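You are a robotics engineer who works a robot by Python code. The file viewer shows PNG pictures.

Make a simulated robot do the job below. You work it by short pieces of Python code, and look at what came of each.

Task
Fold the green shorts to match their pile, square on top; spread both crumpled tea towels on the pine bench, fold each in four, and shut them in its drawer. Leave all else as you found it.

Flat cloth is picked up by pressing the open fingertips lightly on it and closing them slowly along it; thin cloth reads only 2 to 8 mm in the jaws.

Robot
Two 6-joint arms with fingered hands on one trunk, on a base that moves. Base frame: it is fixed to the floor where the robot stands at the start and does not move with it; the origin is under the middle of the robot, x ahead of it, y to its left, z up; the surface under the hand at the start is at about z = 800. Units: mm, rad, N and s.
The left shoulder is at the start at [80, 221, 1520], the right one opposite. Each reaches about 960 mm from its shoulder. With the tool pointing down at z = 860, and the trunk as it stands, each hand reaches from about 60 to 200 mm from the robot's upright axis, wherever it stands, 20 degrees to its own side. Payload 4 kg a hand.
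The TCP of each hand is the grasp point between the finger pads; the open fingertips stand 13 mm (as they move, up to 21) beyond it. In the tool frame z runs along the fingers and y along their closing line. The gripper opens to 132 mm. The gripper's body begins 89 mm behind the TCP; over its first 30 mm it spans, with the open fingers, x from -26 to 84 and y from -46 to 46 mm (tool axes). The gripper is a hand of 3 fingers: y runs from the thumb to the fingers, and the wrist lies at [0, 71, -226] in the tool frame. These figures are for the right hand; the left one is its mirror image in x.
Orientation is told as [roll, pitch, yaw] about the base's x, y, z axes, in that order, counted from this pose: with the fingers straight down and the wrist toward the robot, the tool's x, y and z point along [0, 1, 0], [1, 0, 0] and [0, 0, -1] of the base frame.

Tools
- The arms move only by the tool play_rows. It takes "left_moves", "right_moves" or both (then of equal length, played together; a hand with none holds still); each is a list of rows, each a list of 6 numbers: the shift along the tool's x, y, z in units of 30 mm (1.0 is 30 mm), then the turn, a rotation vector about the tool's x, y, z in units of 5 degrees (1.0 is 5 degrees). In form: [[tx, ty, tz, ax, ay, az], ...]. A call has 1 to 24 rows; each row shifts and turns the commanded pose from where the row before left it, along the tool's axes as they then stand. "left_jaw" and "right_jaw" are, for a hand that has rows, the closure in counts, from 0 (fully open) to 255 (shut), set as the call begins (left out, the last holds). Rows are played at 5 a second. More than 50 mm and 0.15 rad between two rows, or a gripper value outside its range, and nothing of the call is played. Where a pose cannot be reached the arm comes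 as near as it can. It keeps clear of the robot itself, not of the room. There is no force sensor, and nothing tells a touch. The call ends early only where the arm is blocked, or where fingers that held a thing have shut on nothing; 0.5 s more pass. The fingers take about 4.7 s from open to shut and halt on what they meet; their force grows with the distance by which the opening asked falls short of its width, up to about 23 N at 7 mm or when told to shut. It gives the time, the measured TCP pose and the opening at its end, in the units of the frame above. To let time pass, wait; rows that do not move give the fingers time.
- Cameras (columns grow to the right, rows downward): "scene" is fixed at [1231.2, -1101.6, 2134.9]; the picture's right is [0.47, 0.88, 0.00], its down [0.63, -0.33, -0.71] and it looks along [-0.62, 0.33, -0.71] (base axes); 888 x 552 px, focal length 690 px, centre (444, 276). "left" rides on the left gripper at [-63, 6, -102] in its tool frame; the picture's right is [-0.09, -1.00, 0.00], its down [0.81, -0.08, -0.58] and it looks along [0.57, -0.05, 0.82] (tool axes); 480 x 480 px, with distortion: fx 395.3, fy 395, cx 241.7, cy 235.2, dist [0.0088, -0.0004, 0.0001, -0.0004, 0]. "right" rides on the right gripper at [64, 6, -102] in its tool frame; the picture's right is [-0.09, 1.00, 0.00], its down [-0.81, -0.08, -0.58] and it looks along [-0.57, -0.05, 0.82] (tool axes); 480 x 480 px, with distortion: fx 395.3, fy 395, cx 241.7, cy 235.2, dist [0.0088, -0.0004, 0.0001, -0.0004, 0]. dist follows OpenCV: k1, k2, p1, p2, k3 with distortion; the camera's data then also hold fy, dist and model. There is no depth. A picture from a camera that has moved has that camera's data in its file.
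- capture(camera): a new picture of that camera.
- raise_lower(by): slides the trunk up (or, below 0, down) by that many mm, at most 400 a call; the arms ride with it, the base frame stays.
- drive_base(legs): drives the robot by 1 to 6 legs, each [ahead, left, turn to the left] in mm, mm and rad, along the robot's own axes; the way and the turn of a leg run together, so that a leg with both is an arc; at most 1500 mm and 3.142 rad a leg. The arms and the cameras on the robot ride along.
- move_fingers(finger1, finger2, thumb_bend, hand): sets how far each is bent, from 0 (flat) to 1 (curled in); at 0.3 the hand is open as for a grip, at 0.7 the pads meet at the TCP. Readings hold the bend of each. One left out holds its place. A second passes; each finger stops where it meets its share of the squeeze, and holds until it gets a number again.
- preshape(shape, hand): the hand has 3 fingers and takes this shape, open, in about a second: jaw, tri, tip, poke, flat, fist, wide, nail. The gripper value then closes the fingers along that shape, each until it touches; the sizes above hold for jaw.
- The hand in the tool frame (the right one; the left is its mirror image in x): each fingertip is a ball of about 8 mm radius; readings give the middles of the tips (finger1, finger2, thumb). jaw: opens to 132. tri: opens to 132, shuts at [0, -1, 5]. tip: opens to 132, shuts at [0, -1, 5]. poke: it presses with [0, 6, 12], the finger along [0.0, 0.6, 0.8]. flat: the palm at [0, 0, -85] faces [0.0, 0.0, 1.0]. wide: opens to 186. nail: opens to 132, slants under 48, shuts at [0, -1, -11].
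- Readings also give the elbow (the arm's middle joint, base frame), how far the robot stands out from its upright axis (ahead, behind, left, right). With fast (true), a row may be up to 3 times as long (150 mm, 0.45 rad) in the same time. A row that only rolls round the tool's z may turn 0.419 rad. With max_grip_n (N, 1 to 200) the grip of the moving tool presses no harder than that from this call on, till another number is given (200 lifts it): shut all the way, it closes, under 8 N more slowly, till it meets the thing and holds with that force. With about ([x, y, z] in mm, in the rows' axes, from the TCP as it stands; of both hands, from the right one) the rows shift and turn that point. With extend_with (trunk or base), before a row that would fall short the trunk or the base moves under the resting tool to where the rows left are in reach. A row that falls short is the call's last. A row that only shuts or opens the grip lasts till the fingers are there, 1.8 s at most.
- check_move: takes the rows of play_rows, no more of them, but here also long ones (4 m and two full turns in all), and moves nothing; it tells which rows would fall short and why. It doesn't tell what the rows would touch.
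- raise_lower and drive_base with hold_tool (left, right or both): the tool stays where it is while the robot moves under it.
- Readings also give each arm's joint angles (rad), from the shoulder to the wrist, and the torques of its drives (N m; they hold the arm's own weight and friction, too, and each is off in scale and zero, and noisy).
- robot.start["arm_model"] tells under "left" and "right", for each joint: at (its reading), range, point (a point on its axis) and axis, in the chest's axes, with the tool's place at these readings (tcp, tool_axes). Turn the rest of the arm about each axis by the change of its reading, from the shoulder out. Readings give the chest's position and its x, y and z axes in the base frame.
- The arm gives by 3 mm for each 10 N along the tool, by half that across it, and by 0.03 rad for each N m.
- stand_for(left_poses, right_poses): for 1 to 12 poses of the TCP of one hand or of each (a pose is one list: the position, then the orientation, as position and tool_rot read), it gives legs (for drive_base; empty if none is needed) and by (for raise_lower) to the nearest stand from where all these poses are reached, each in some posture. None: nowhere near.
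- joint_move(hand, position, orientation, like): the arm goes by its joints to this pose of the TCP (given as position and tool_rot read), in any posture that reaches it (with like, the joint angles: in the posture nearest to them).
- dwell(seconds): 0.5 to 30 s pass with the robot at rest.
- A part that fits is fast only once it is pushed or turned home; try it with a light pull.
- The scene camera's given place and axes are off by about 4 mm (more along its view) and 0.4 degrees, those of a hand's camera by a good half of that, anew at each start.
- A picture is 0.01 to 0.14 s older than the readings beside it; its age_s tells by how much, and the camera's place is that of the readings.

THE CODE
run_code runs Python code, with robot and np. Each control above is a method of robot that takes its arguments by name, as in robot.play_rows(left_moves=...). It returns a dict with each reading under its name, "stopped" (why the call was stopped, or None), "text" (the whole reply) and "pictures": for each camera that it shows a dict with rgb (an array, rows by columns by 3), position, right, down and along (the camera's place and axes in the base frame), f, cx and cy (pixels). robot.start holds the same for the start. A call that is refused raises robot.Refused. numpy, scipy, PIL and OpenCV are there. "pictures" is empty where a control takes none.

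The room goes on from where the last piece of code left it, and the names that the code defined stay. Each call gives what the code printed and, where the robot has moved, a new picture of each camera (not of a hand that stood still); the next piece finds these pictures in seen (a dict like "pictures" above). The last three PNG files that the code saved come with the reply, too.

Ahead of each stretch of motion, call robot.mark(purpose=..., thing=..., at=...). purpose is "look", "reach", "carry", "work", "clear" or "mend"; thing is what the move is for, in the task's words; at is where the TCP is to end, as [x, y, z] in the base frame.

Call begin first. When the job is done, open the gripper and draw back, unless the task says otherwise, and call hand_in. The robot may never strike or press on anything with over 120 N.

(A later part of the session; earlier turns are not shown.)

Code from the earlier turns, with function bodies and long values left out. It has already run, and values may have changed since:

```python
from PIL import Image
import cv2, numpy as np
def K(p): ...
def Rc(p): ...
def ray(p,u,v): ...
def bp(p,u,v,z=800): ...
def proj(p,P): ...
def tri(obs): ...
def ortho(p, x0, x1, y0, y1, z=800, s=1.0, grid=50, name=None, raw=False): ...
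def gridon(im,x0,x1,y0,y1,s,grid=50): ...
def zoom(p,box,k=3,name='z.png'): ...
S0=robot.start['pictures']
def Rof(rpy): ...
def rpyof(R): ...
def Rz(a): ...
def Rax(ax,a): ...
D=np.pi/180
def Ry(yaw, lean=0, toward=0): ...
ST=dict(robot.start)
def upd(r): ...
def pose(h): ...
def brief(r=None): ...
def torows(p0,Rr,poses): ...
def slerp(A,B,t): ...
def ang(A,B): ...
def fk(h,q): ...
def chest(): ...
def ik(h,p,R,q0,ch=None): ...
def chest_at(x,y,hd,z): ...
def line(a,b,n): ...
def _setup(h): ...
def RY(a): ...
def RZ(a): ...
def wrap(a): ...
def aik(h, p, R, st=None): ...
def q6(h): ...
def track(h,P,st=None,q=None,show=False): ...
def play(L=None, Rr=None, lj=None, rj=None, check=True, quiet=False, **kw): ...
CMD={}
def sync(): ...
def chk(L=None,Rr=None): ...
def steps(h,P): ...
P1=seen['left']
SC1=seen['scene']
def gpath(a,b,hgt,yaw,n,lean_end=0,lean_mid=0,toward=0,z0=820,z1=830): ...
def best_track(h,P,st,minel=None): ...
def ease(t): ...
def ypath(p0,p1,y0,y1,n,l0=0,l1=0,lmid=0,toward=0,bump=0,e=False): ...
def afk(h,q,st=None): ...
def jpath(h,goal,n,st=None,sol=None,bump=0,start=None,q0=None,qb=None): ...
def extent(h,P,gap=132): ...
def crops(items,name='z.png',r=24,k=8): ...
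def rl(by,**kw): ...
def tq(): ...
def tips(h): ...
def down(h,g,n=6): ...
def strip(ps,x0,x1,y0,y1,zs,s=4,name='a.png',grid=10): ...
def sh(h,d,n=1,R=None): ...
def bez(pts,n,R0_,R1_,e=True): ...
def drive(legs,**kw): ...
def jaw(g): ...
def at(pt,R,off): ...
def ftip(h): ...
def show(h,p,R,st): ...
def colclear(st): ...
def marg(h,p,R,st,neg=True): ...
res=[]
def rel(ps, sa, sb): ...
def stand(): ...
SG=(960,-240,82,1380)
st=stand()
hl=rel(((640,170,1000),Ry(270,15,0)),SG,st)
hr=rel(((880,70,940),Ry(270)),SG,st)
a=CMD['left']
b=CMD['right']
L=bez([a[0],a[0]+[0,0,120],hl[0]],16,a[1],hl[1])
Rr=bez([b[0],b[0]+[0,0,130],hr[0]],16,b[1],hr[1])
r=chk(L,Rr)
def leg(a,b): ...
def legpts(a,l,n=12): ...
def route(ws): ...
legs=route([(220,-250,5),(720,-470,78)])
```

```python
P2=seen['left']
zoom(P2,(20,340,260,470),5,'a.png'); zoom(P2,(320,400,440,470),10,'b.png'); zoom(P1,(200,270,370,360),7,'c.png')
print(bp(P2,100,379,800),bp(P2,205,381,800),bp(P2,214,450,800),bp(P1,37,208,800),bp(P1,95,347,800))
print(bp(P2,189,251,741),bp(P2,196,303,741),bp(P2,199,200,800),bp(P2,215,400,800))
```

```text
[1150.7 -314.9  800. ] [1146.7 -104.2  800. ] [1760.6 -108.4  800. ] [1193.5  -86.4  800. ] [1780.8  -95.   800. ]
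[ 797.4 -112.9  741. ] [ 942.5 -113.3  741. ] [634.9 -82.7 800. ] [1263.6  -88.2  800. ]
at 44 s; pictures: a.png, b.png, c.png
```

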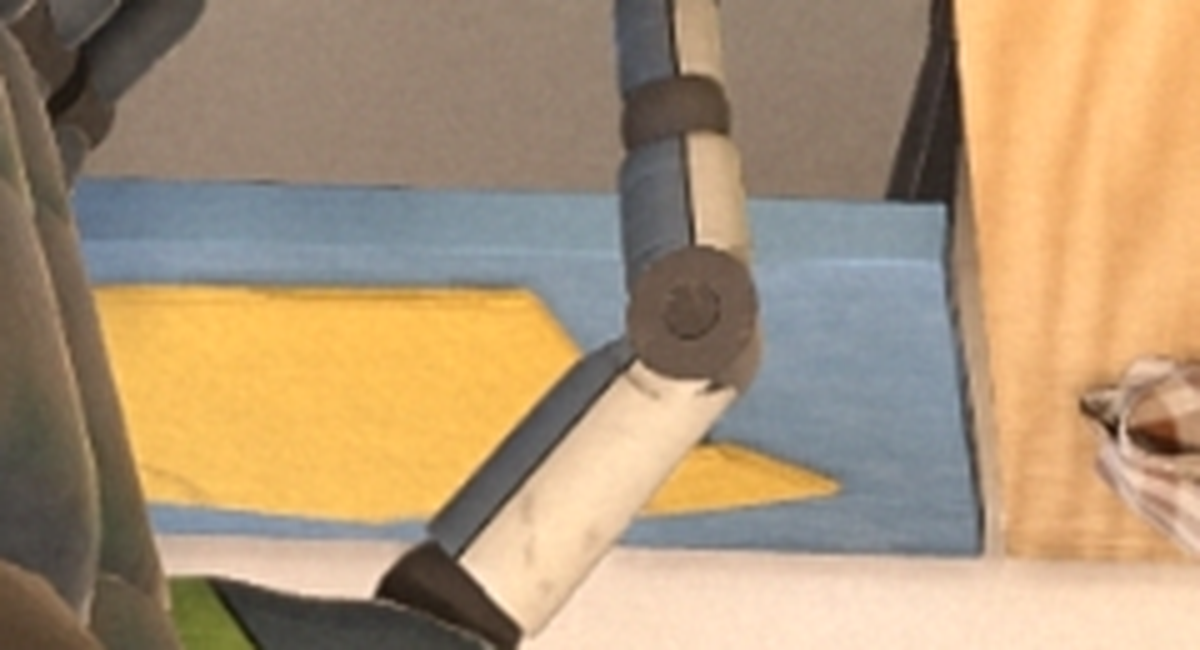

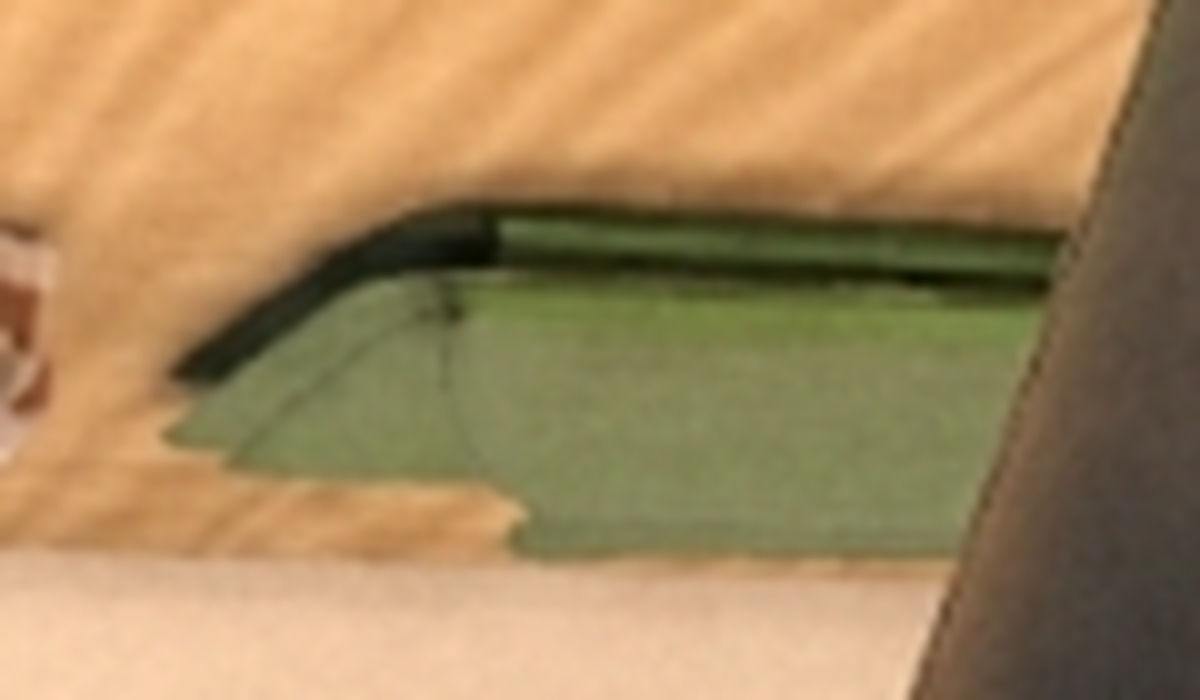

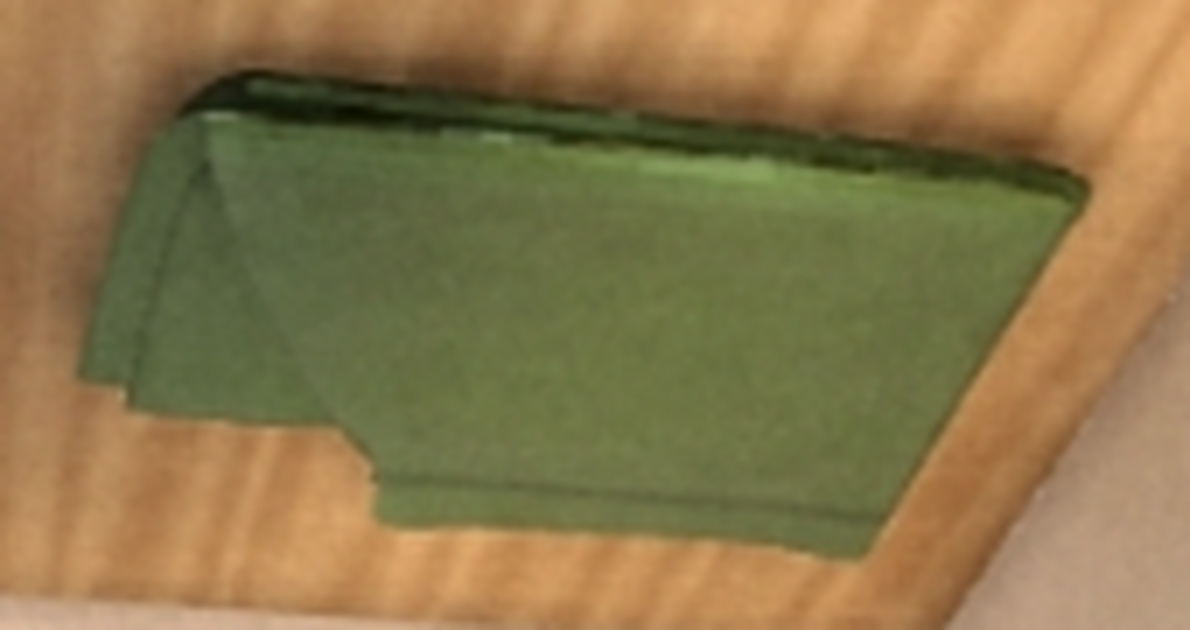

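```python
f1=lambda u,v:(P1,200+u/7-.5,270+v/7-.5); f2=lambda u,v:(P2,320+u/10-.5,400+v/10-.5)
for n,a,b in[('waist outer',(378,524),(513,553)),('hem1',(80,377),(163,437)),('hem2',(128,406),(226,464)),('fold top',(205,165),(450,310)),('lower fold start',(245,82),(500,235))]: print(n,tri([f1(*a),f2(*b)]))
for z in(815,825,835): print(z,[bp(*f1(*a),z) for a in[(865,560),(1088,190),(205,120),(378,524),(128,406),(80,377)]])
print('blue',bp(P2,20+940/5,340+262/5,800),bp(P2,20+100/5,340+242/5,800),'far wall',bp(P2,20+1005/5,340+556/5,800),bp(P1,333,363,800))
print('handle',tri([(P2,189,251),(SC1,738,454)]),tri([(P2,196,303),(SC1,792,511)]))
ortho(P2,560,1000,-120,300,806,2,name='a.png');
```

```text
waist outer (array([1642.6,  354.7,  824.4]), [0.024432358997346353, 0.03595697954322853])
hem1 (array([1557.8,  237.2,  815.2]), [0.03632804509614617, 0.03557762653353153])
hem2 (array([1567.9,  255.7,  819.7]), [0.20999990618028236, 0.20012439861183837])
fold top (array([1396.2,  273. ,  821.9]), [0.698117131478315, 0.63423930725848])
lower fold start (array([1367. ,  281.2,  810.9]), [0.27763696788937337, 0.2409857154740019])
815 [array([1667. ,  550.9,  815. ]), array([1386.5,  552.2,  815. ]), array([1383. ,  270.6,  815. ]), array([1663.2,  356.9,  815. ]), array([1578.1,  255.4,  815. ]), array([1558.2,  237.2,  815. ])]
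825 [array([1645.3,  544.3,  825. ]), array([1370.8,  545.6,  825. ]), array([1367.4,  270. ,  825. ]), array([1641.6,  354.5,  825. ]), array([1558.3,  255.2,  825. ]), array([1538.8,  237.4,  825. ])]
835 [array([1623.6,  537.8,  835. ]), array([1355.1,  539. ,  835. ]), array([1351.8,  269.4,  835. ]), array([1620. ,  352.1,  835. ]), array([1538.6,  254.9,  835. ]), array([1519.5,  237.5,  835. ])]
blue [1214.3 -101.4  800. ] [1215.9 -459.   800. ] far wall [1775.1  -86.4  800. ] [1788.9  613.7  800. ]
handle (array([ 815.7, -116.9,  726.2]), [0.714537513204551, 0.46019547173751646]) (array([ 971.6, -116.4,  724.7]), [0.4537526065313422, 0.42239332397955004])
at 44 s; pictures: a.png
```

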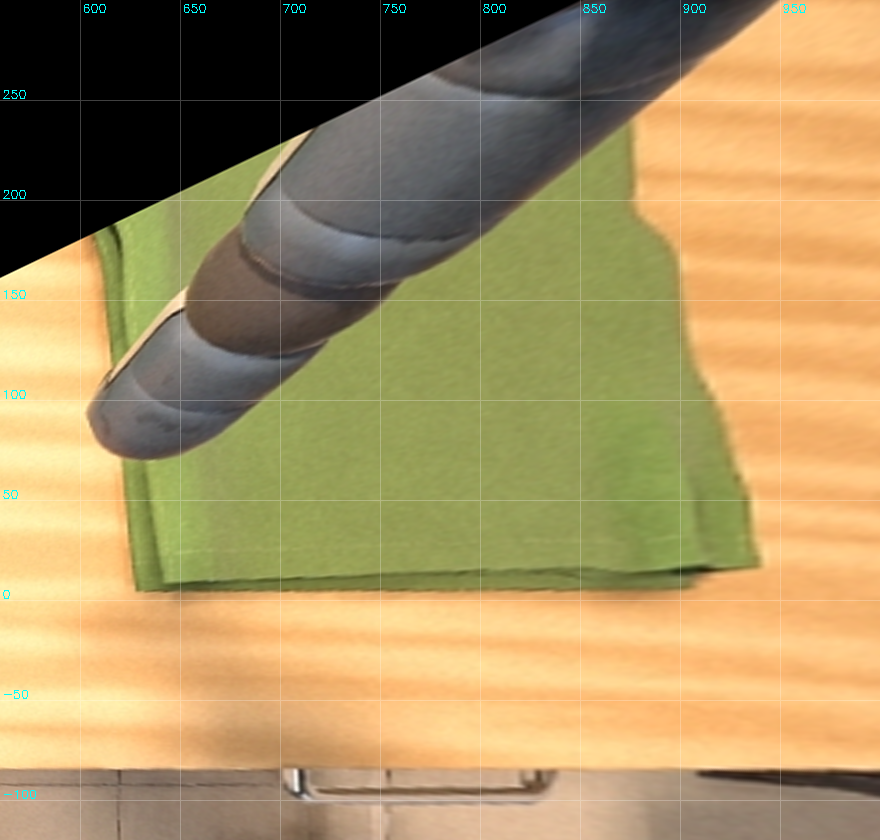

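```python
def colclear(st):
    C=RZ(st[2]*D)[:2,:2]; c=np.array(st[:2],float)
    pts=np.array([[x,y] for x in np.linspace(-205,-70,4) for y in np.linspace(-125,125,11)])@C.T+c
    def dbox(x0,x1,y0,y1):
        dx=np.maximum(np.maximum(x0-pts[:,0],pts[:,0]-x1),0); dy=np.maximum(np.maximum(y0-pts[:,1],pts[:,1]-y1),0); return np.hypot(dx,dy).min()
    return min(dbox(268,1800,-85,600),dbox(810,985,-128,-85),dbox(1212,1800,-2000,-85),dbox(-2000,460,-2000,-1020))
robot.mark(purpose='reach',thing='green shorts',at=[880,70,940])
drive(route([SG[:3]])); print(stand())
C=dict(seen)
```

```text
[ 273.5 -188.5    0.1] clear 138 ymin -457
left [636.  171.4 999.5] [ 15.2   0.3 -89.5] gap 72.1 q [0.78, -0.06, 0.0, 2.41, 0.6, -1.81, 2.91]
right [876.5  72.4 940.6] [  0.1  -0.1 -89.7] gap 72.6 q [-1.16, 0.06, 0.0, 2.1, -0.59, -1.72, -2.34]
base [961.5, -236.9, 1.436] chest [958.5, -237.2, 1380.2] t 46.6
(np.float64(958.0980074367936), np.float64(-240.1729450010262), np.float64(82.29934460500034), 1380.2)
at 47 s; pictures: scene, right, left
```

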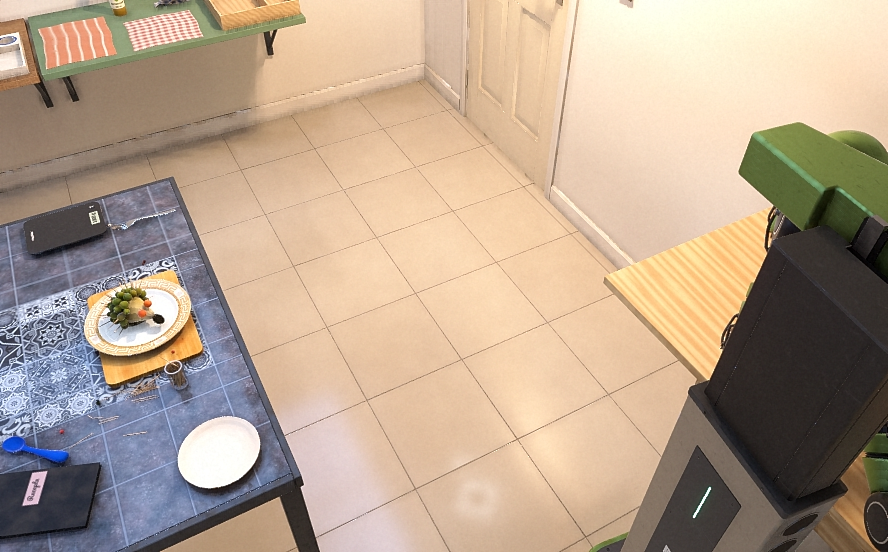

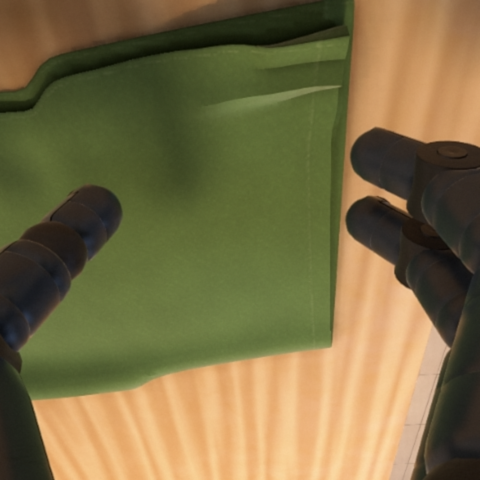

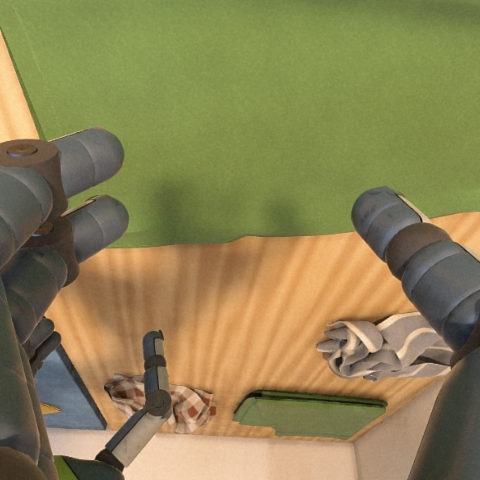

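```python
C=dict(seen)
a=ortho(C['right'],570,950,-30,400,806,2); b=ortho(C['left'],570,950,-30,400,806,2)
Image.fromarray(np.hstack([a,b])).save('a.png')
print(tri([(C['right'],37,95),(C['left'],238,238)]))
```

```text
(array([883.9, 189.6, 806. ]), [2.8437160573933906, 1.3385993208130136])
at 47 s; pictures: a.png
```

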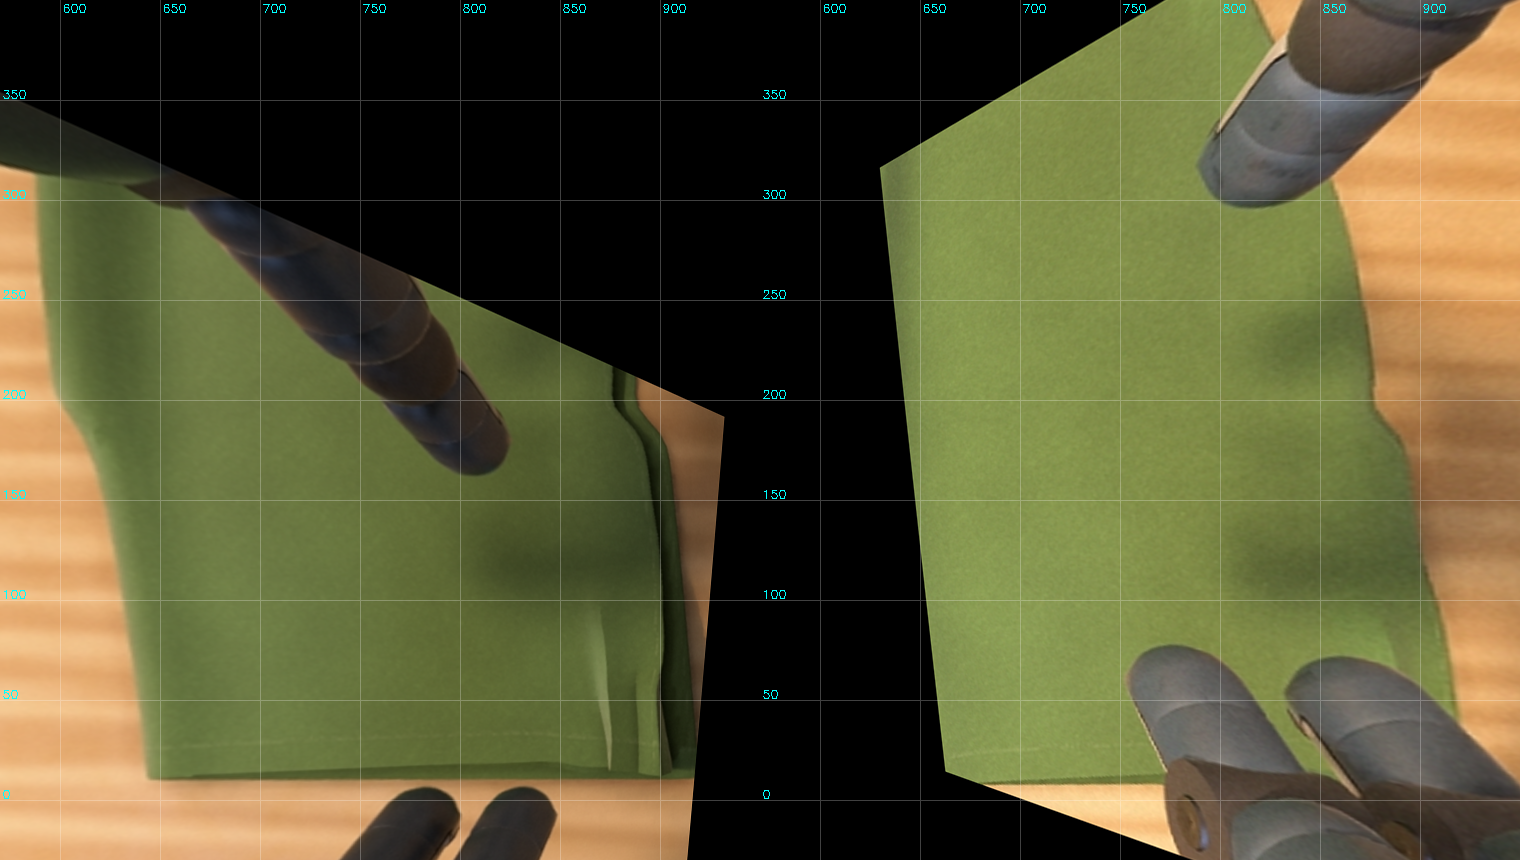

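```python
gL=(np.array([645,212,815.]),Ry(270)); gR=(np.array([855,212,815.]),Ry(270))
def down(h,g,n=10,k=1.4):
    a=CMD[h]; P=[]
    for i in range(1,n+1):
        t=i/n; s=0.5-0.5*np.cos(np.pi*t); s=1-(1-s)**1.15; sx=ease(min(1,t*k))
        p=a[0]+(g[0]-a[0])*np.array([sx,sx,s]); P.append((p,slerp(a[1],g[1],sx)))
    return P
L=down('left',gL,12);Rr=down('right',gR,12,1.7)
print(track('left',L),track('right',Rr)); r=chk(L,Rr)
if 'would fall short' not in r['text']:
    robot.mark(purpose='reach',thing='green shorts',at=gR[0].tolist())
    play(L,Rr); tq()
```

```text
(np.float64(0.10081412324021777), np.float64(0.094639324093027), array([ 0.5, -0.2,  2. ,  0.3, -1.1,  2.7])) (np.float64(0.3140732537604589), np.float64(0.09449063311018224), array([-0.9,  0.2,  1.5, -0.5, -1.2, -2.3]))
every row is in reach
left [645.2 212.1 818. ] [  0.1  -0.3 -89.8] gap 71.8 q [0.51, -0.24, 0.0, 2.02, 0.26, -1.14, 2.74]
right [855.3 212.6 817.6] [ -0.1  -0.2 -89.6] gap 71.3 q [-0.92, 0.24, 0.0, 1.5, -0.5, -1.24, -2.32]
base [961.5, -237.0, 1.436] chest [959.5, -237.6, 1380.4] t 49.7
left err [0.2 0.1 3. ] ang 0.007
right err [0.3 0.6 2.6] ang 0.008
tq L [-2.19, 6.11, 1.79, 2.88, -0.05, -0.2, 0.06] R [2.31, 14.39, -0.68, 3.6, -0.41, 0.13, -0.03]
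at 50 s; pictures: scene, right, left
```

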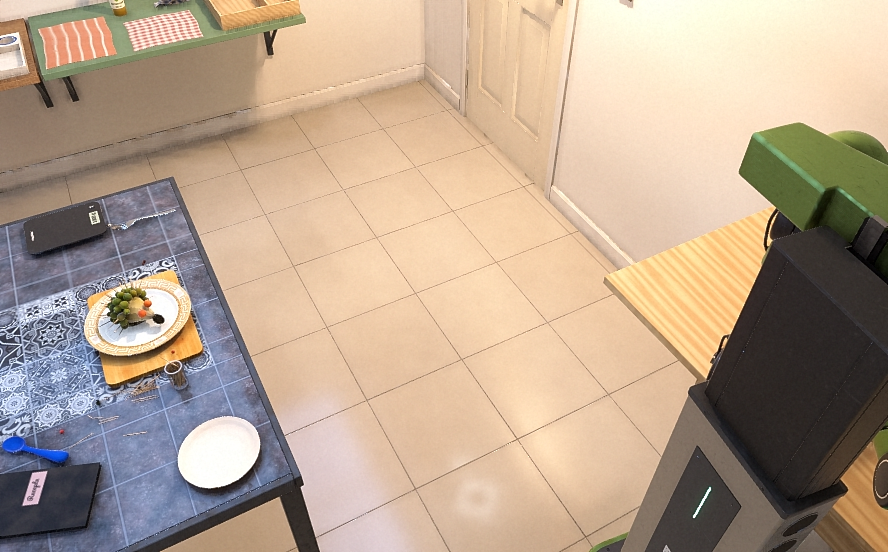

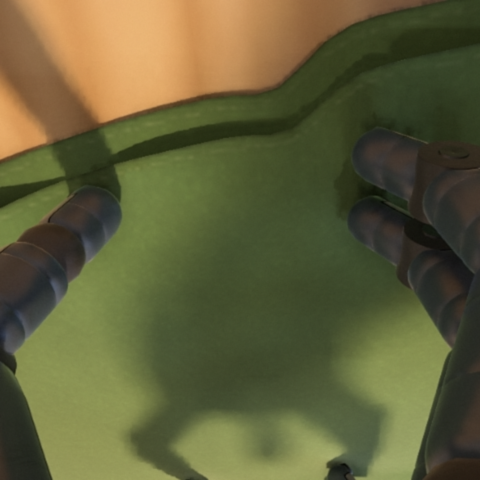

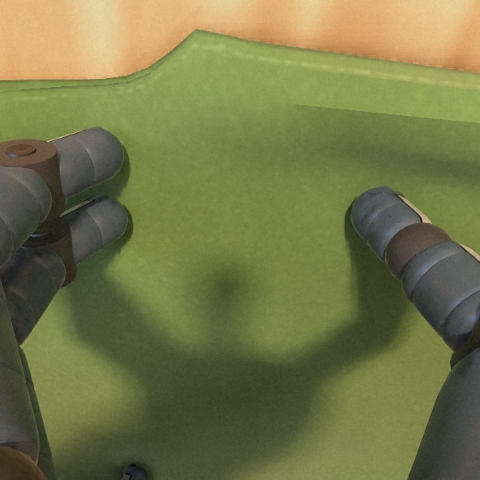

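```python
robot.mark(purpose='work',thing='green shorts',at=gR[0].tolist())
play(sh('left',[0,0,-1],8),sh('right',[0,0,-1],8),lj=255,rj=255); tq()
print(ST['left_fingertips'],ST['right_fingertips'])
```

```text
left [645.4 211.4 817.1] [  0.   -0.5 -89.8] gap 16.5 q [0.51, -0.24, 0.0, 2.02, 0.26, -1.14, 2.74]
right [854.3 212.5 818.2] [ -0.3   0.  -90.1] gap 5.7 q [-0.92, 0.24, 0.0, 1.5, -0.5, -1.24, -2.31]
base [961.4, -236.9, 1.436] chest [959.3, -238.1, 1380.3] t 55.0
left err [ 0.4 -0.6  3.1] ang 0.010
right err [-0.7  0.5  4.2] ang 0.005
tq L [-2.48, 6.86, 1.24, 3.4, 0.1, 0.04, 0.11] R [2.49, 12.49, -0.68, 2.81, -0.62, 0.01, 0.06]
[[-12.4, 26.9, 4.8], [11.9, 25.8, 4.4], [0.2, 4.9, -1.2]] [[12.2, 16.8, 5.8], [-12.1, 17.7, 5.3], [-0.6, -3.7, 2.4]]
at 55 s; pictures: scene, right, left
```

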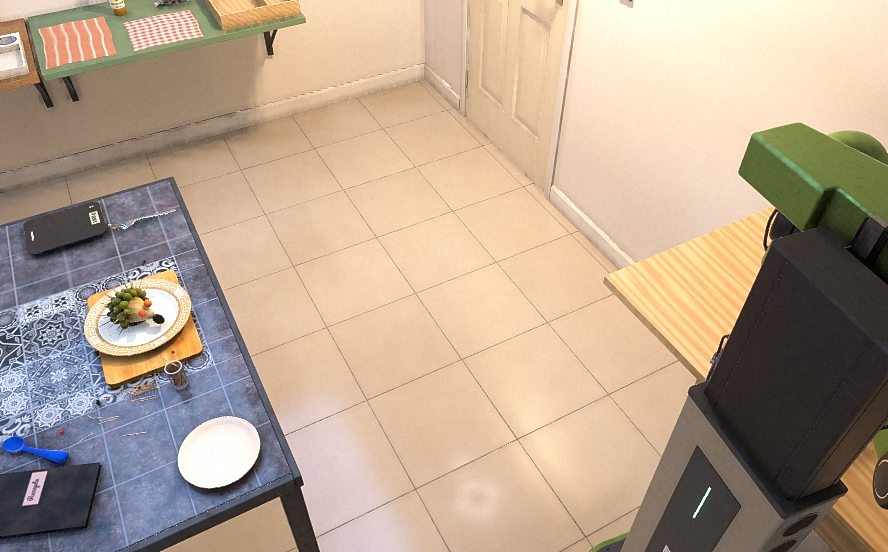

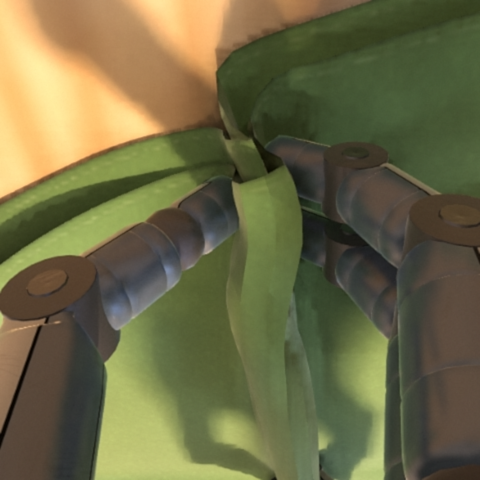

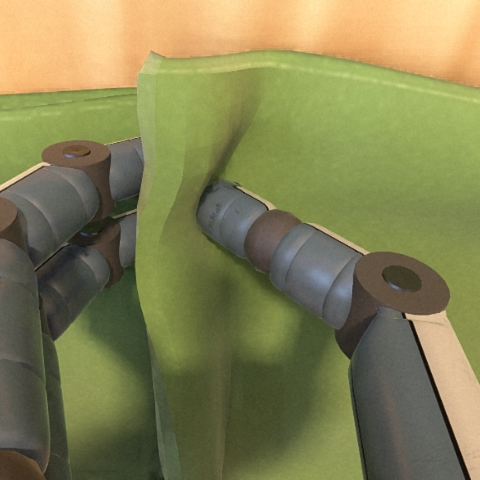

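```python
a=CMD['left'];b=CMD['right']
L=bez([a[0],a[0]+[0,0,60],[645,225,930]],10,a[1],Ry(270,4,90)); Rr=bez([b[0],b[0]+[0,0,60],[855,225,930]],10,b[1],Ry(270,4,90))
robot.mark(purpose='carry',thing='green shorts',at=[855,225,930])
play(L,Rr)
```

```text
left [645.4 224.8 930.2] [  0.1   3.8 -89.8] gap 13.2 q [0.51, -0.16, 0.0, 2.29, 0.26, -1.4, 2.82]
right [855.3 224.9 930.6] [  0.    3.8 -90. ] gap 5.4 q [-0.93, 0.29, 0.0, 1.75, -0.52, -1.46, -2.44]
base [961.4, -236.9, 1.436] chest [958.6, -236.1, 1380.2] t 58.1
left err [ 0.4 -0.2  0.2] ang 0.006
right err [ 0.3 -0.1  0.6] ang 0.004
at 58 s; pictures: scene, right, left
```

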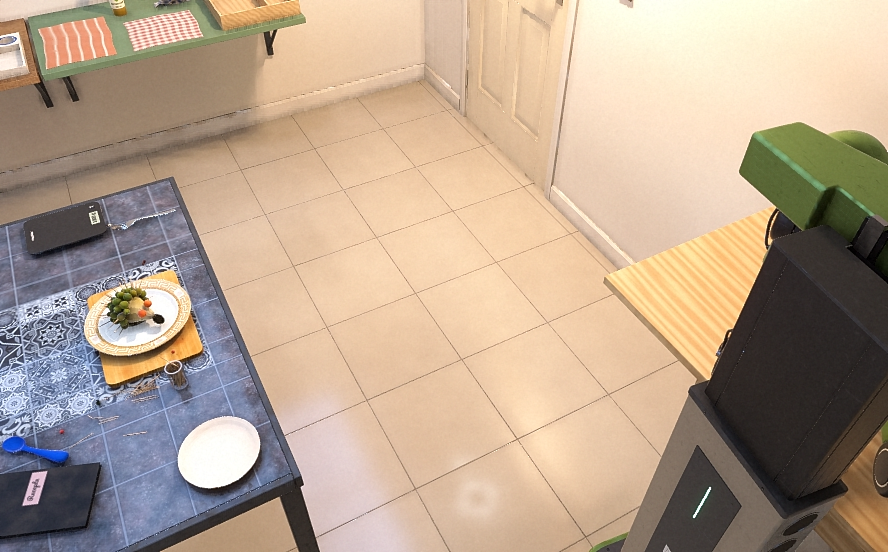

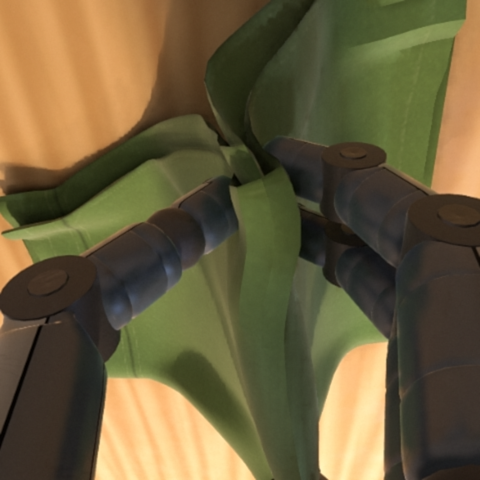

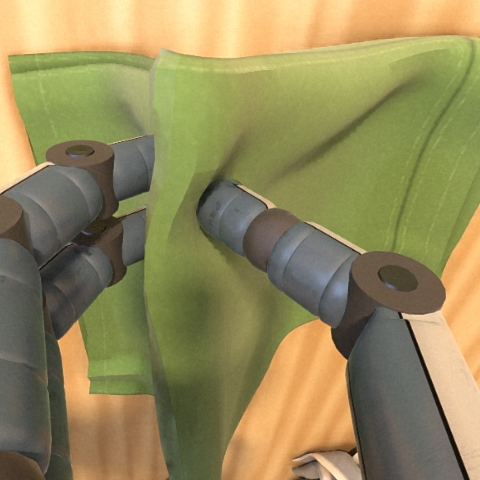

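```python
print('wall',bp(S0['left'],100,467,800),bp(S0['left'],350,477,800),bp(C['left'],355,441,800),bp(C['left'],420,400,800),bp(P1,333,363,800),bp(P1,400,262,800))
def laypose(h,t):
    y={'left':506,'right':296}[h]
    x=1655+(1404-1655)*t; z=1075+(846-1075)*t; l=24+(42-24)*t
    R=Rax([1,0,0],13*D)@Ry(180,l,0)
    return at([x,y,z],R,[0,10,5])
res=[]
for hd in(35,40,45,50):
  for xb in range(1070,1160,15):
    for yb in range(-250,-190,15):
      if colclear((xb,yb,hd))<55: continue
      for zc in(1260,1290,1320):
        st=(xb,yb,hd,zc)
        m=min(marg(h,*laypose(h,t),st) for t in(0,.5,1,1.15) for h in('left','right'))
        res.append((round(m,2),st,round(colclear(st))))
for r in sorted(res,reverse=True)[:6]: print(r)
print(laypose('left',0),extent('left',[laypose('left',t) for t in(0,.5,1)],20))
```

```text
wall [713.  606.8 800. ] [446.6 604.9 800. ] [1763.7  608.6  800. ] [1388.3  629.2  800. ] [1788.9  613.7  800. ] [1268.5  610.5  800. ]
(np.float64(0.17), (1100, -235, 45, 1260), 68)
(np.float64(0.13), (1115, -235, 45, 1260), 58)
(np.float64(0.1), (1100, -220, 50, 1260), 61)
(np.float64(0.09), (1100, -220, 50, 1290), 61)
(np.float64(0.09), (1085, -235, 45, 1260), 68)
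(np.float64(0.08), (1070, -235, 40, 1260), 56)
(array([1662.1,  504.1, 1083.4]), array([[-0. , -0.9,  0.4],
       [-1. ,  0.1,  0.2],
       [-0.2, -0.4, -0.9]])) (array([1204.,  464.,  825.]), array([1719.,  577., 1256.]))
at 58 s; pictures: none, as the robot has not moved
```

```python
a=CMD['left'];b=CMD['right']
L=bez([a[0],a[0]+[0,10,110],[665,320,1140]],12,a[1],Ry(267,22,90)); Rr=bez([b[0],b[0]+[0,10,110],[875,309,1140]],12,b[1],Ry(267,22,90))
print(track('left',L),track('right',Rr)); r=chk(L,Rr)
SL=(1102,-229,46,1260)
if 'would fall short' not in r['text']:
    robot.mark(purpose='carry',thing='green shorts',at=[1380,290,1140])
    play(L,Rr)
    drive(route([SL[:3]])); print(stand())
```

```text
(np.float64(0.017474556645777906), np.float64(0.058344573493714025), array([ 0.4,  0.3,  2.4,  0.3, -1.6,  3. ])) (np.float64(0.33588301974844414), np.float64(0.03389940878363973), array([-0.9,  0.5,  1.9, -0.7, -1.5, -2.7]))
every row is in reach
left [ 665.9  320.6 1139.9] [ -1.1  21.8 -93.1] gap 12.4 q [0.42, 0.26, 0.0, 2.45, 0.29, -1.66, 2.99]
right [ 875.7  310.2 1139.9] [ -1.2  22.1 -93.3] gap 5.1 q [-0.88, 0.54, 0.0, 1.93, -0.67, -1.55, -2.67]
base [961.5, -236.9, 1.436] chest [958.2, -234.9, 1380.2] t 65.4
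left err [ 0.9  0.6 -0.1] ang 0.003
right err [ 0.7  1.2 -0.1] ang 0.003
[  72.1 -128.    -0.6] clear 65 ymin -234
left [1197.9  394.  1139.6] [  -1.1   21.9 -129.1] gap 12.2 q [0.42, 0.26, 0.0, 2.45, 0.29, -1.65, 2.99]
right [1361.4  262.5 1140.3] [  -1.2   22.2 -129.3] gap 5.1 q [-0.88, 0.54, 0.0, 1.93, -0.67, -1.54, -2.67]
base [1107.8, -230.8, 0.808] chest [1107.6, -226.7, 1380.2] t 68.1
(np.float64(1105.5263048152065), np.float64(-228.86789950887123), np.float64(46.272309911724456), 1380.2)
at 68 s; pictures: scene, right, left
```

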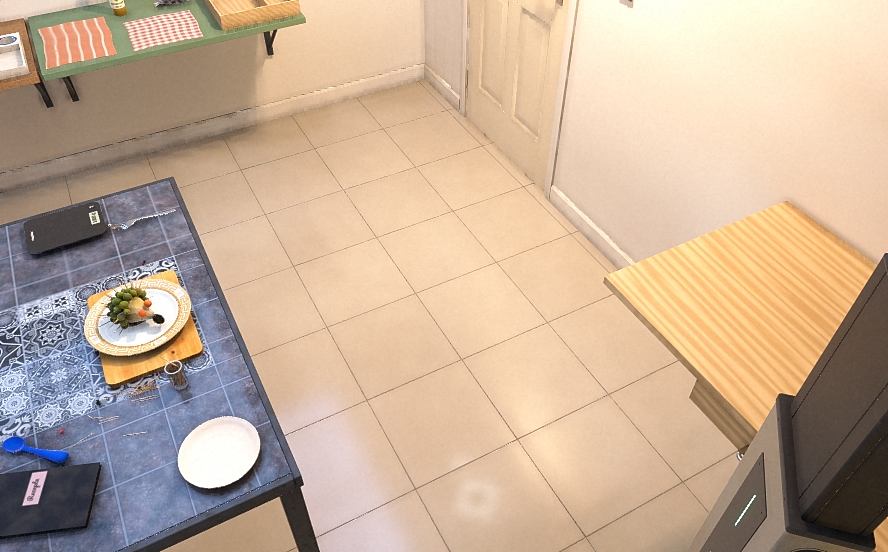

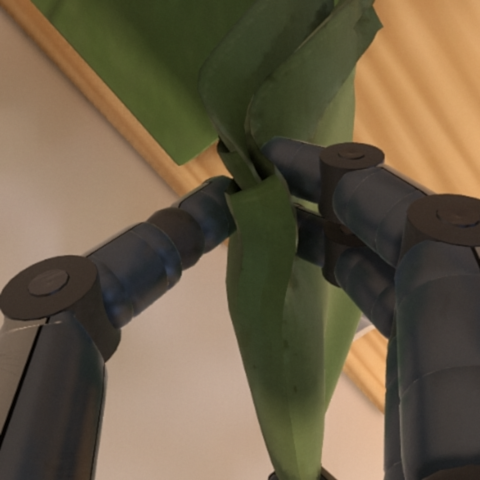

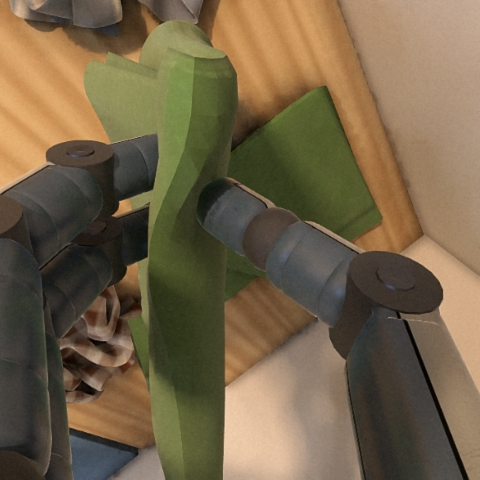

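```python
C=dict(seen); brief(); print(stand())
a=ortho(C['left'],1300,1800,150,650,822,1.5); b=ortho(C['right'],1300,1800,150,650,822,1.5)
Image.fromarray(np.hstack([a,b])).save('a.png')
print('fold/seam corner',tri([(C['left'],327,85),f1(1088,190)]),'waist/seam corner',tri([(C['left'],382,222),f1(865,560),(C['right'],179,165)]))
st=stand(); SLr=(st[0],st[1],st[2],1260.2)
for t in(0,.25,.5,.75,1,1.15): print(t,[round(marg(h,*laypose(h,t),SLr),2) for h in('left','right')])
```

```text
left [1197.9  394.  1139.6] [  -1.1   21.9 -129.1] gap 12.2 q [0.42, 0.26, 0.0, 2.45, 0.29, -1.65, 2.99]
right [1361.4  262.5 1140.3] [  -1.2   22.2 -129.3] gap 5.1 q [-0.88, 0.54, 0.0, 1.93, -0.67, -1.54, -2.67]
base [1107.8, -230.8, 0.808] chest [1107.6, -226.7, 1380.2] t 68.1
(np.float64(1105.5263048152065), np.float64(-228.86789950887123), np.float64(46.272309911724456), 1380.2)
fold/seam corner (array([1389.4,  555.7,  813.1]), [1.963300346191563, 1.0183211140755717]) waist/seam corner (array([1397.4,  462.8,  963. ]), [52.736565894291864, 11.271473498239565, 34.56305503035056])
0 [np.float64(0.23), np.float64(0.44)]
0.25 [np.float64(0.7), np.float64(0.43)]
0.5 [np.float64(0.88), np.float64(0.41)]
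0.75 [np.float64(0.86), np.float64(0.35)]
1 [np.float64(0.81), np.float64(0.27)]
1.15 [np.float64(0.75), np.float64(0.21)]
at 68 s; pictures: a.png
```

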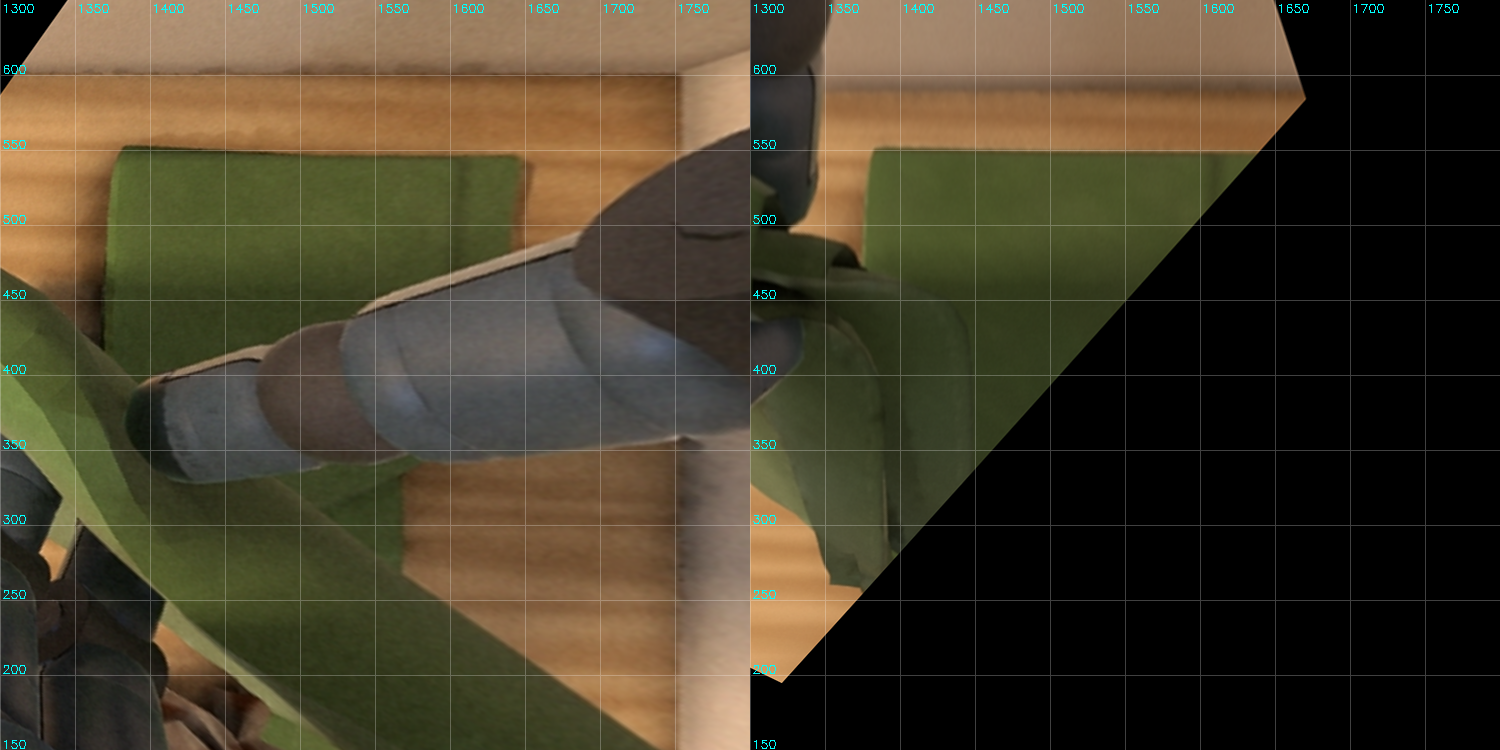

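```python
def pairpath(gl,gr,n,bump=0,a=None,b=None):
    a=a or CMD['left'];b=b or CMD['right']; L=[];Rr=[]
    m0=(a[0]+b[0])/2;m1=(gl[0]+gr[0])/2; d0=a[0]-b[0];d1=gl[0]-gr[0]
    th0=np.arctan2(d0[1],d0[0]);th1=th0+wrap(np.arctan2(d1[1],d1[0])-th0); l0=np.hypot(*d0[:2]);l1=np.hypot(*d1[:2])
    for i in range(1,n+1):
        s=0.25*i/n+0.75*(0.5-0.5*np.cos(np.pi*i/n)); m=m0+(m1-m0)*s+[0,0,bump*np.sin(np.pi*s)]; th=th0+(th1-th0)*s; l=l0+(l1-l0)*s
        d=np.array([l*np.cos(th),l*np.sin(th),d0[2]+(d1[2]-d0[2])*s])
        L.append((m+d/2,slerp(a[1],gl[1],s))); Rr.append((m-d/2,slerp(b[1],gr[1],s)))
    return L,Rr
def laypose(h,t):
    y={'left':508,'right':298}[h]-3*(1-t)
    x=1655+(1408-1655)*t+(2 if h=='left' else -2); z=1078+(846-1078)*t; l=24+(42-24)*t
    R=Rax([1,0,0],13*D)@Ry(180,l,0)
    return at([x,y,z],R,[0,12,4])
up=lambda p,dz:(p[0]+np.array([0,0,dz]),p[1])
L,Rr=pairpath(up(laypose('left',0),120),up(laypose('right',0),120),22)
print(track('left',L),track('right',Rr),steps('left',L),extent('left',L,20)); r=chk(L,Rr)
if 'would fall short' not in r['text']:
    robot.mark(purpose='carry',thing='green shorts',at=laypose('right',0)[0].tolist())
    play(L,Rr); rl(-120); brief()
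```

```text
(np.float64(0.0166838107488525), np.float64(0.11842144692413004), array([-0. ,  1.2,  0.7,  0.7, -1. ,  2.2])) (np.float64(0.33969681355612646), np.float64(0.047187459746537375), array([-0.5,  0.9,  1.4, -1. , -1.6, -2.1])) (np.float64(31.672863549394314), np.float64(0.059762975780714024)) (array([1093.,  278., 1118.]), array([1724.,  571., 1379.]))
every row is in reach
left [1666.3  502.6 1206. ] [-13.9  23.1 174.4] gap 12.4 q [-0.05, 1.22, 0.0, 0.74, 0.68, -1.04, 2.19]
right [1661.8  293.4 1206.2] [-14.2  23.6 174.3] gap 5.1 q [-0.46, 0.92, 0.0, 1.38, -0.98, -1.58, -2.14]
base [1107.8, -230.8, 0.808] chest [1109.6, -225.2, 1380.2] t 74.4
left err [-0.  -0.5 -0.3] ang 0.006
right err [-0.5  0.3 -0.1] ang 0.005
left [1666.1  502.5 1087.5] [-14.   23.2 174.4] gap 12.4 q [-0.05, 1.22, 0.0, 0.74, 0.68, -1.04, 2.19]
right [1662.4  293.3 1087.3] [-14.2  23.6 174.3] gap 5.1 q [-0.46, 0.92, 0.0, 1.38, -0.98, -1.58, -2.14]
base [1107.8, -230.8, 0.808] chest [1109.2, -225.8, 1260.1] t 76.5
at 77 s; pictures: scene, right, left
```

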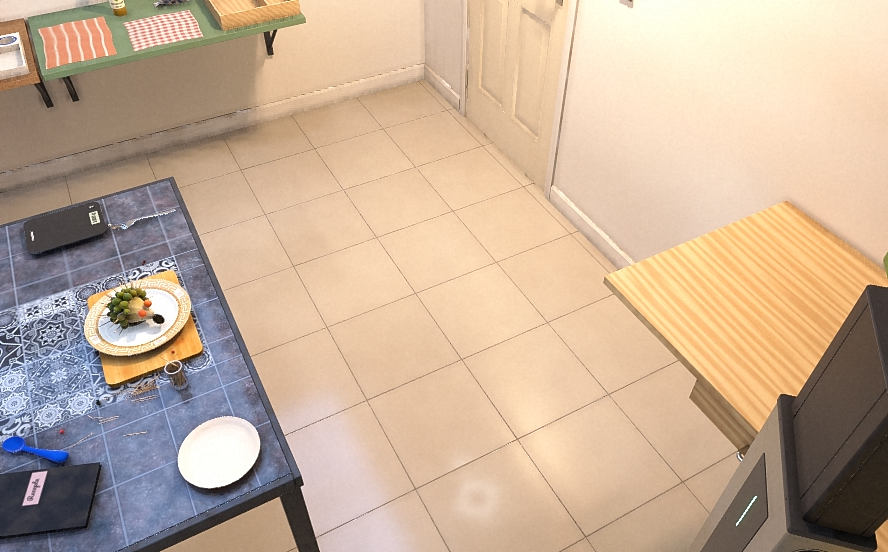

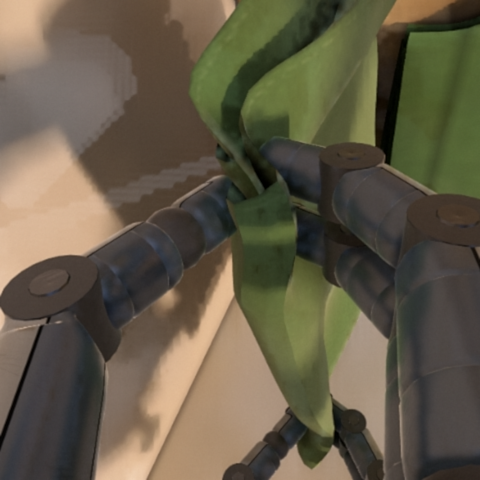

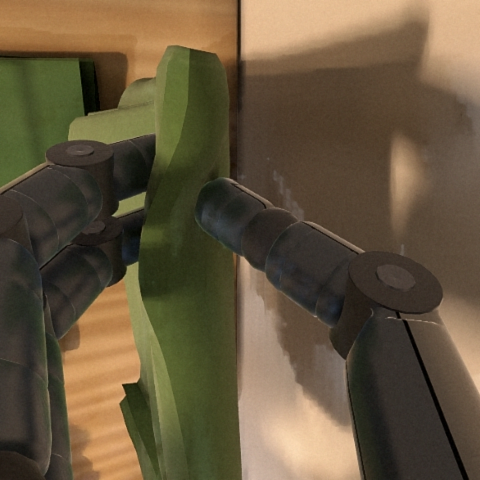

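```python
ts=[0.62*ease((i+1)/14) for i in range(14)]
L=[laypose('left',t) for t in ts];Rr=[laypose('right',t) for t in ts]
r=chk(L,Rr)
if 'would fall short' not in r['text']:
    robot.mark(purpose='carry',thing='green shorts',at=laypose('right',1)[0].tolist())
    play(L,Rr)
```

```text
every row is in reach
left [1510.3  503.1  944.4] [-15.4  34.  171.2] gap 12.2 q [0.18, 0.64, 0.0, 1.35, 1.03, -1.13, 1.96]
right [1507.1  294.7  944.4] [-15.9  34.3 171. ] gap 5.1 q [-0.77, 0.64, 0.0, 1.34, -1.32, -1.62, -1.75]
base [1107.8, -230.8, 0.808] chest [1107.7, -226.1, 1260.1] t 81.5
left err [-1.1 -1.5  0.3] ang 0.006
right err [-0.3  0.1  0.3] ang 0.004
at 82 s; pictures: scene, right, left
```

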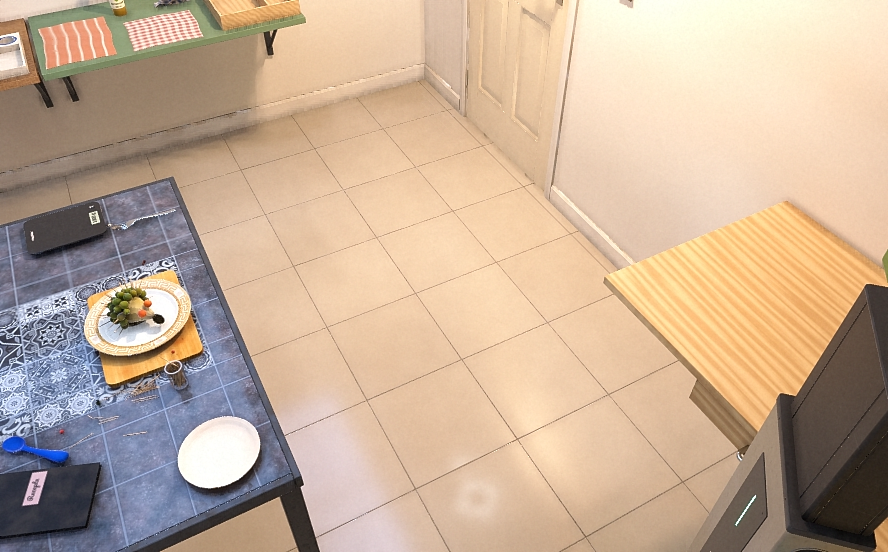

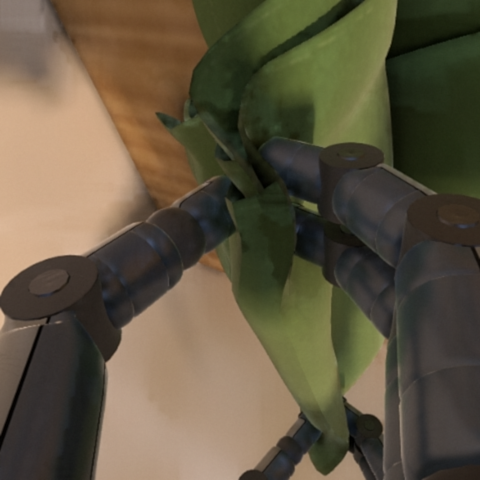

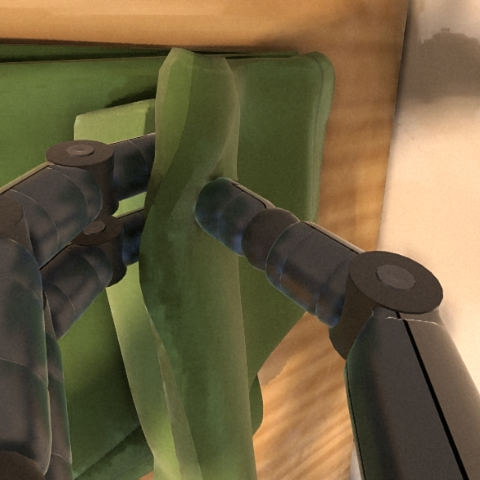

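```python
C2=dict(seen)
a=ortho(C2['left'],1330,1750,180,620,826,1.7); b=ortho(C2['right'],1330,1750,180,620,826,1.7)
Image.fromarray(np.hstack([a,b])).save('a.png')
```

```text
at 82 s; pictures: a.png
```

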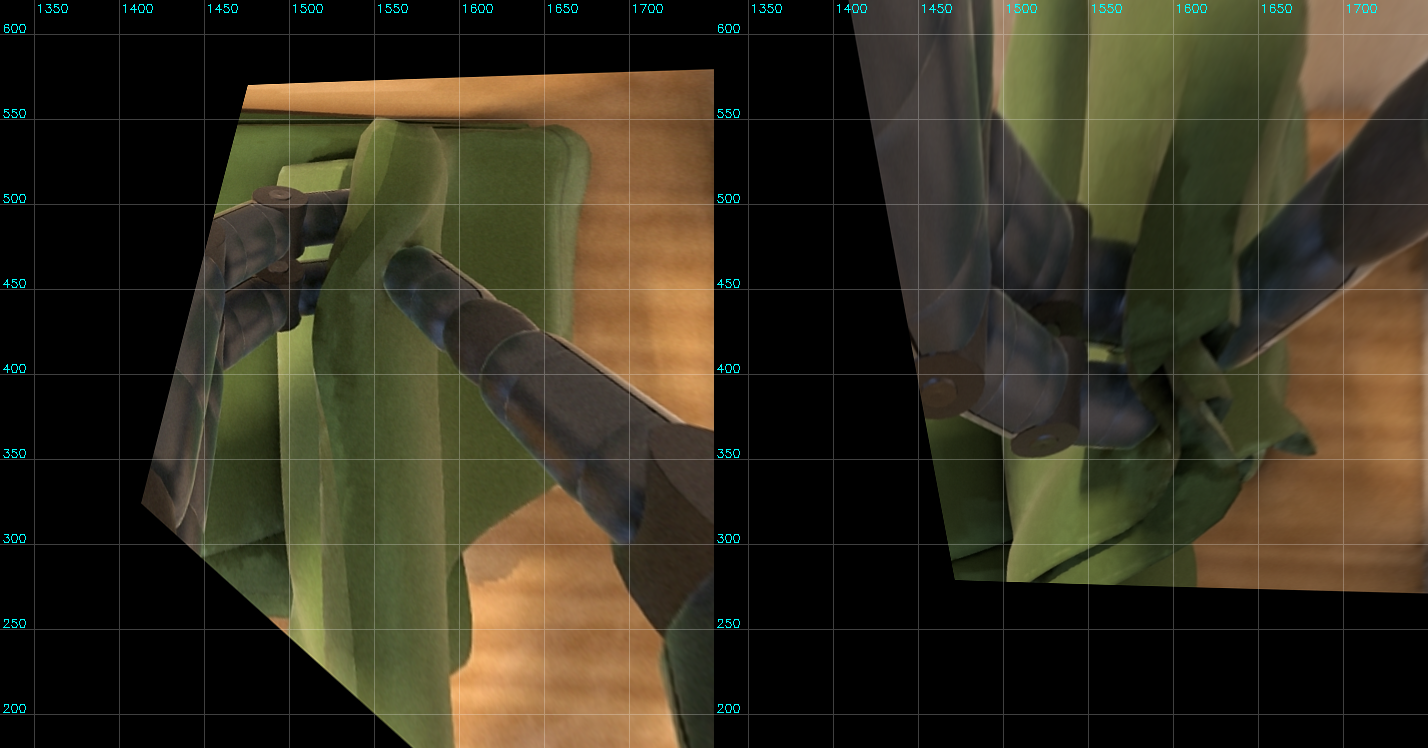

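```python
ts=[0.62+0.38*ease((i+1)/10) for i in range(10)]
L=[laypose('left',t) for t in ts];Rr=[laypose('right',t) for t in ts]
print(extent('left',L[-1:],20),extent('right',L[-1:],20))
r=chk(L,Rr)
if 'would fall short' not in r['text']:
    play(L,Rr); print(tips('left'),tips('right'))
```

```text
(array([1212.,  478.,  826.]), array([1446.,  579.,  974.])) (array([1212.,  396.,  826.]), array([1446.,  531.,  974.]))
every row is in reach
left [1415.5  504.4  860.8] [-17.1  40.7 168.6] gap 11.9 q [0.36, 0.45, 0.0, 1.36, 1.32, -1.19, 1.65]
right [1411.8  295.1  857.1] [-17.6  40.8 168.3] gap 5.1 q [-0.95, 0.65, 0.0, 1.0, -1.45, -1.74, -1.4]
base [1107.8, -230.8, 0.808] chest [1106.9, -227.4, 1260.2] t 84.1
left err [-0.7 -1.1  4.1] ang 0.003
right err [-0.4 -0.4  0.4] ang 0.005
[[1398.9  522.   843. ]
 [1400.4  496.5  839.4]
 [1412.5  505.3  857. ]] [[1403.4  286.2  840.8]
 [1402.9  310.8  845.6]
 [1416.8  294.6  857.2]]
at 84 s; pictures: scene, right, left
```

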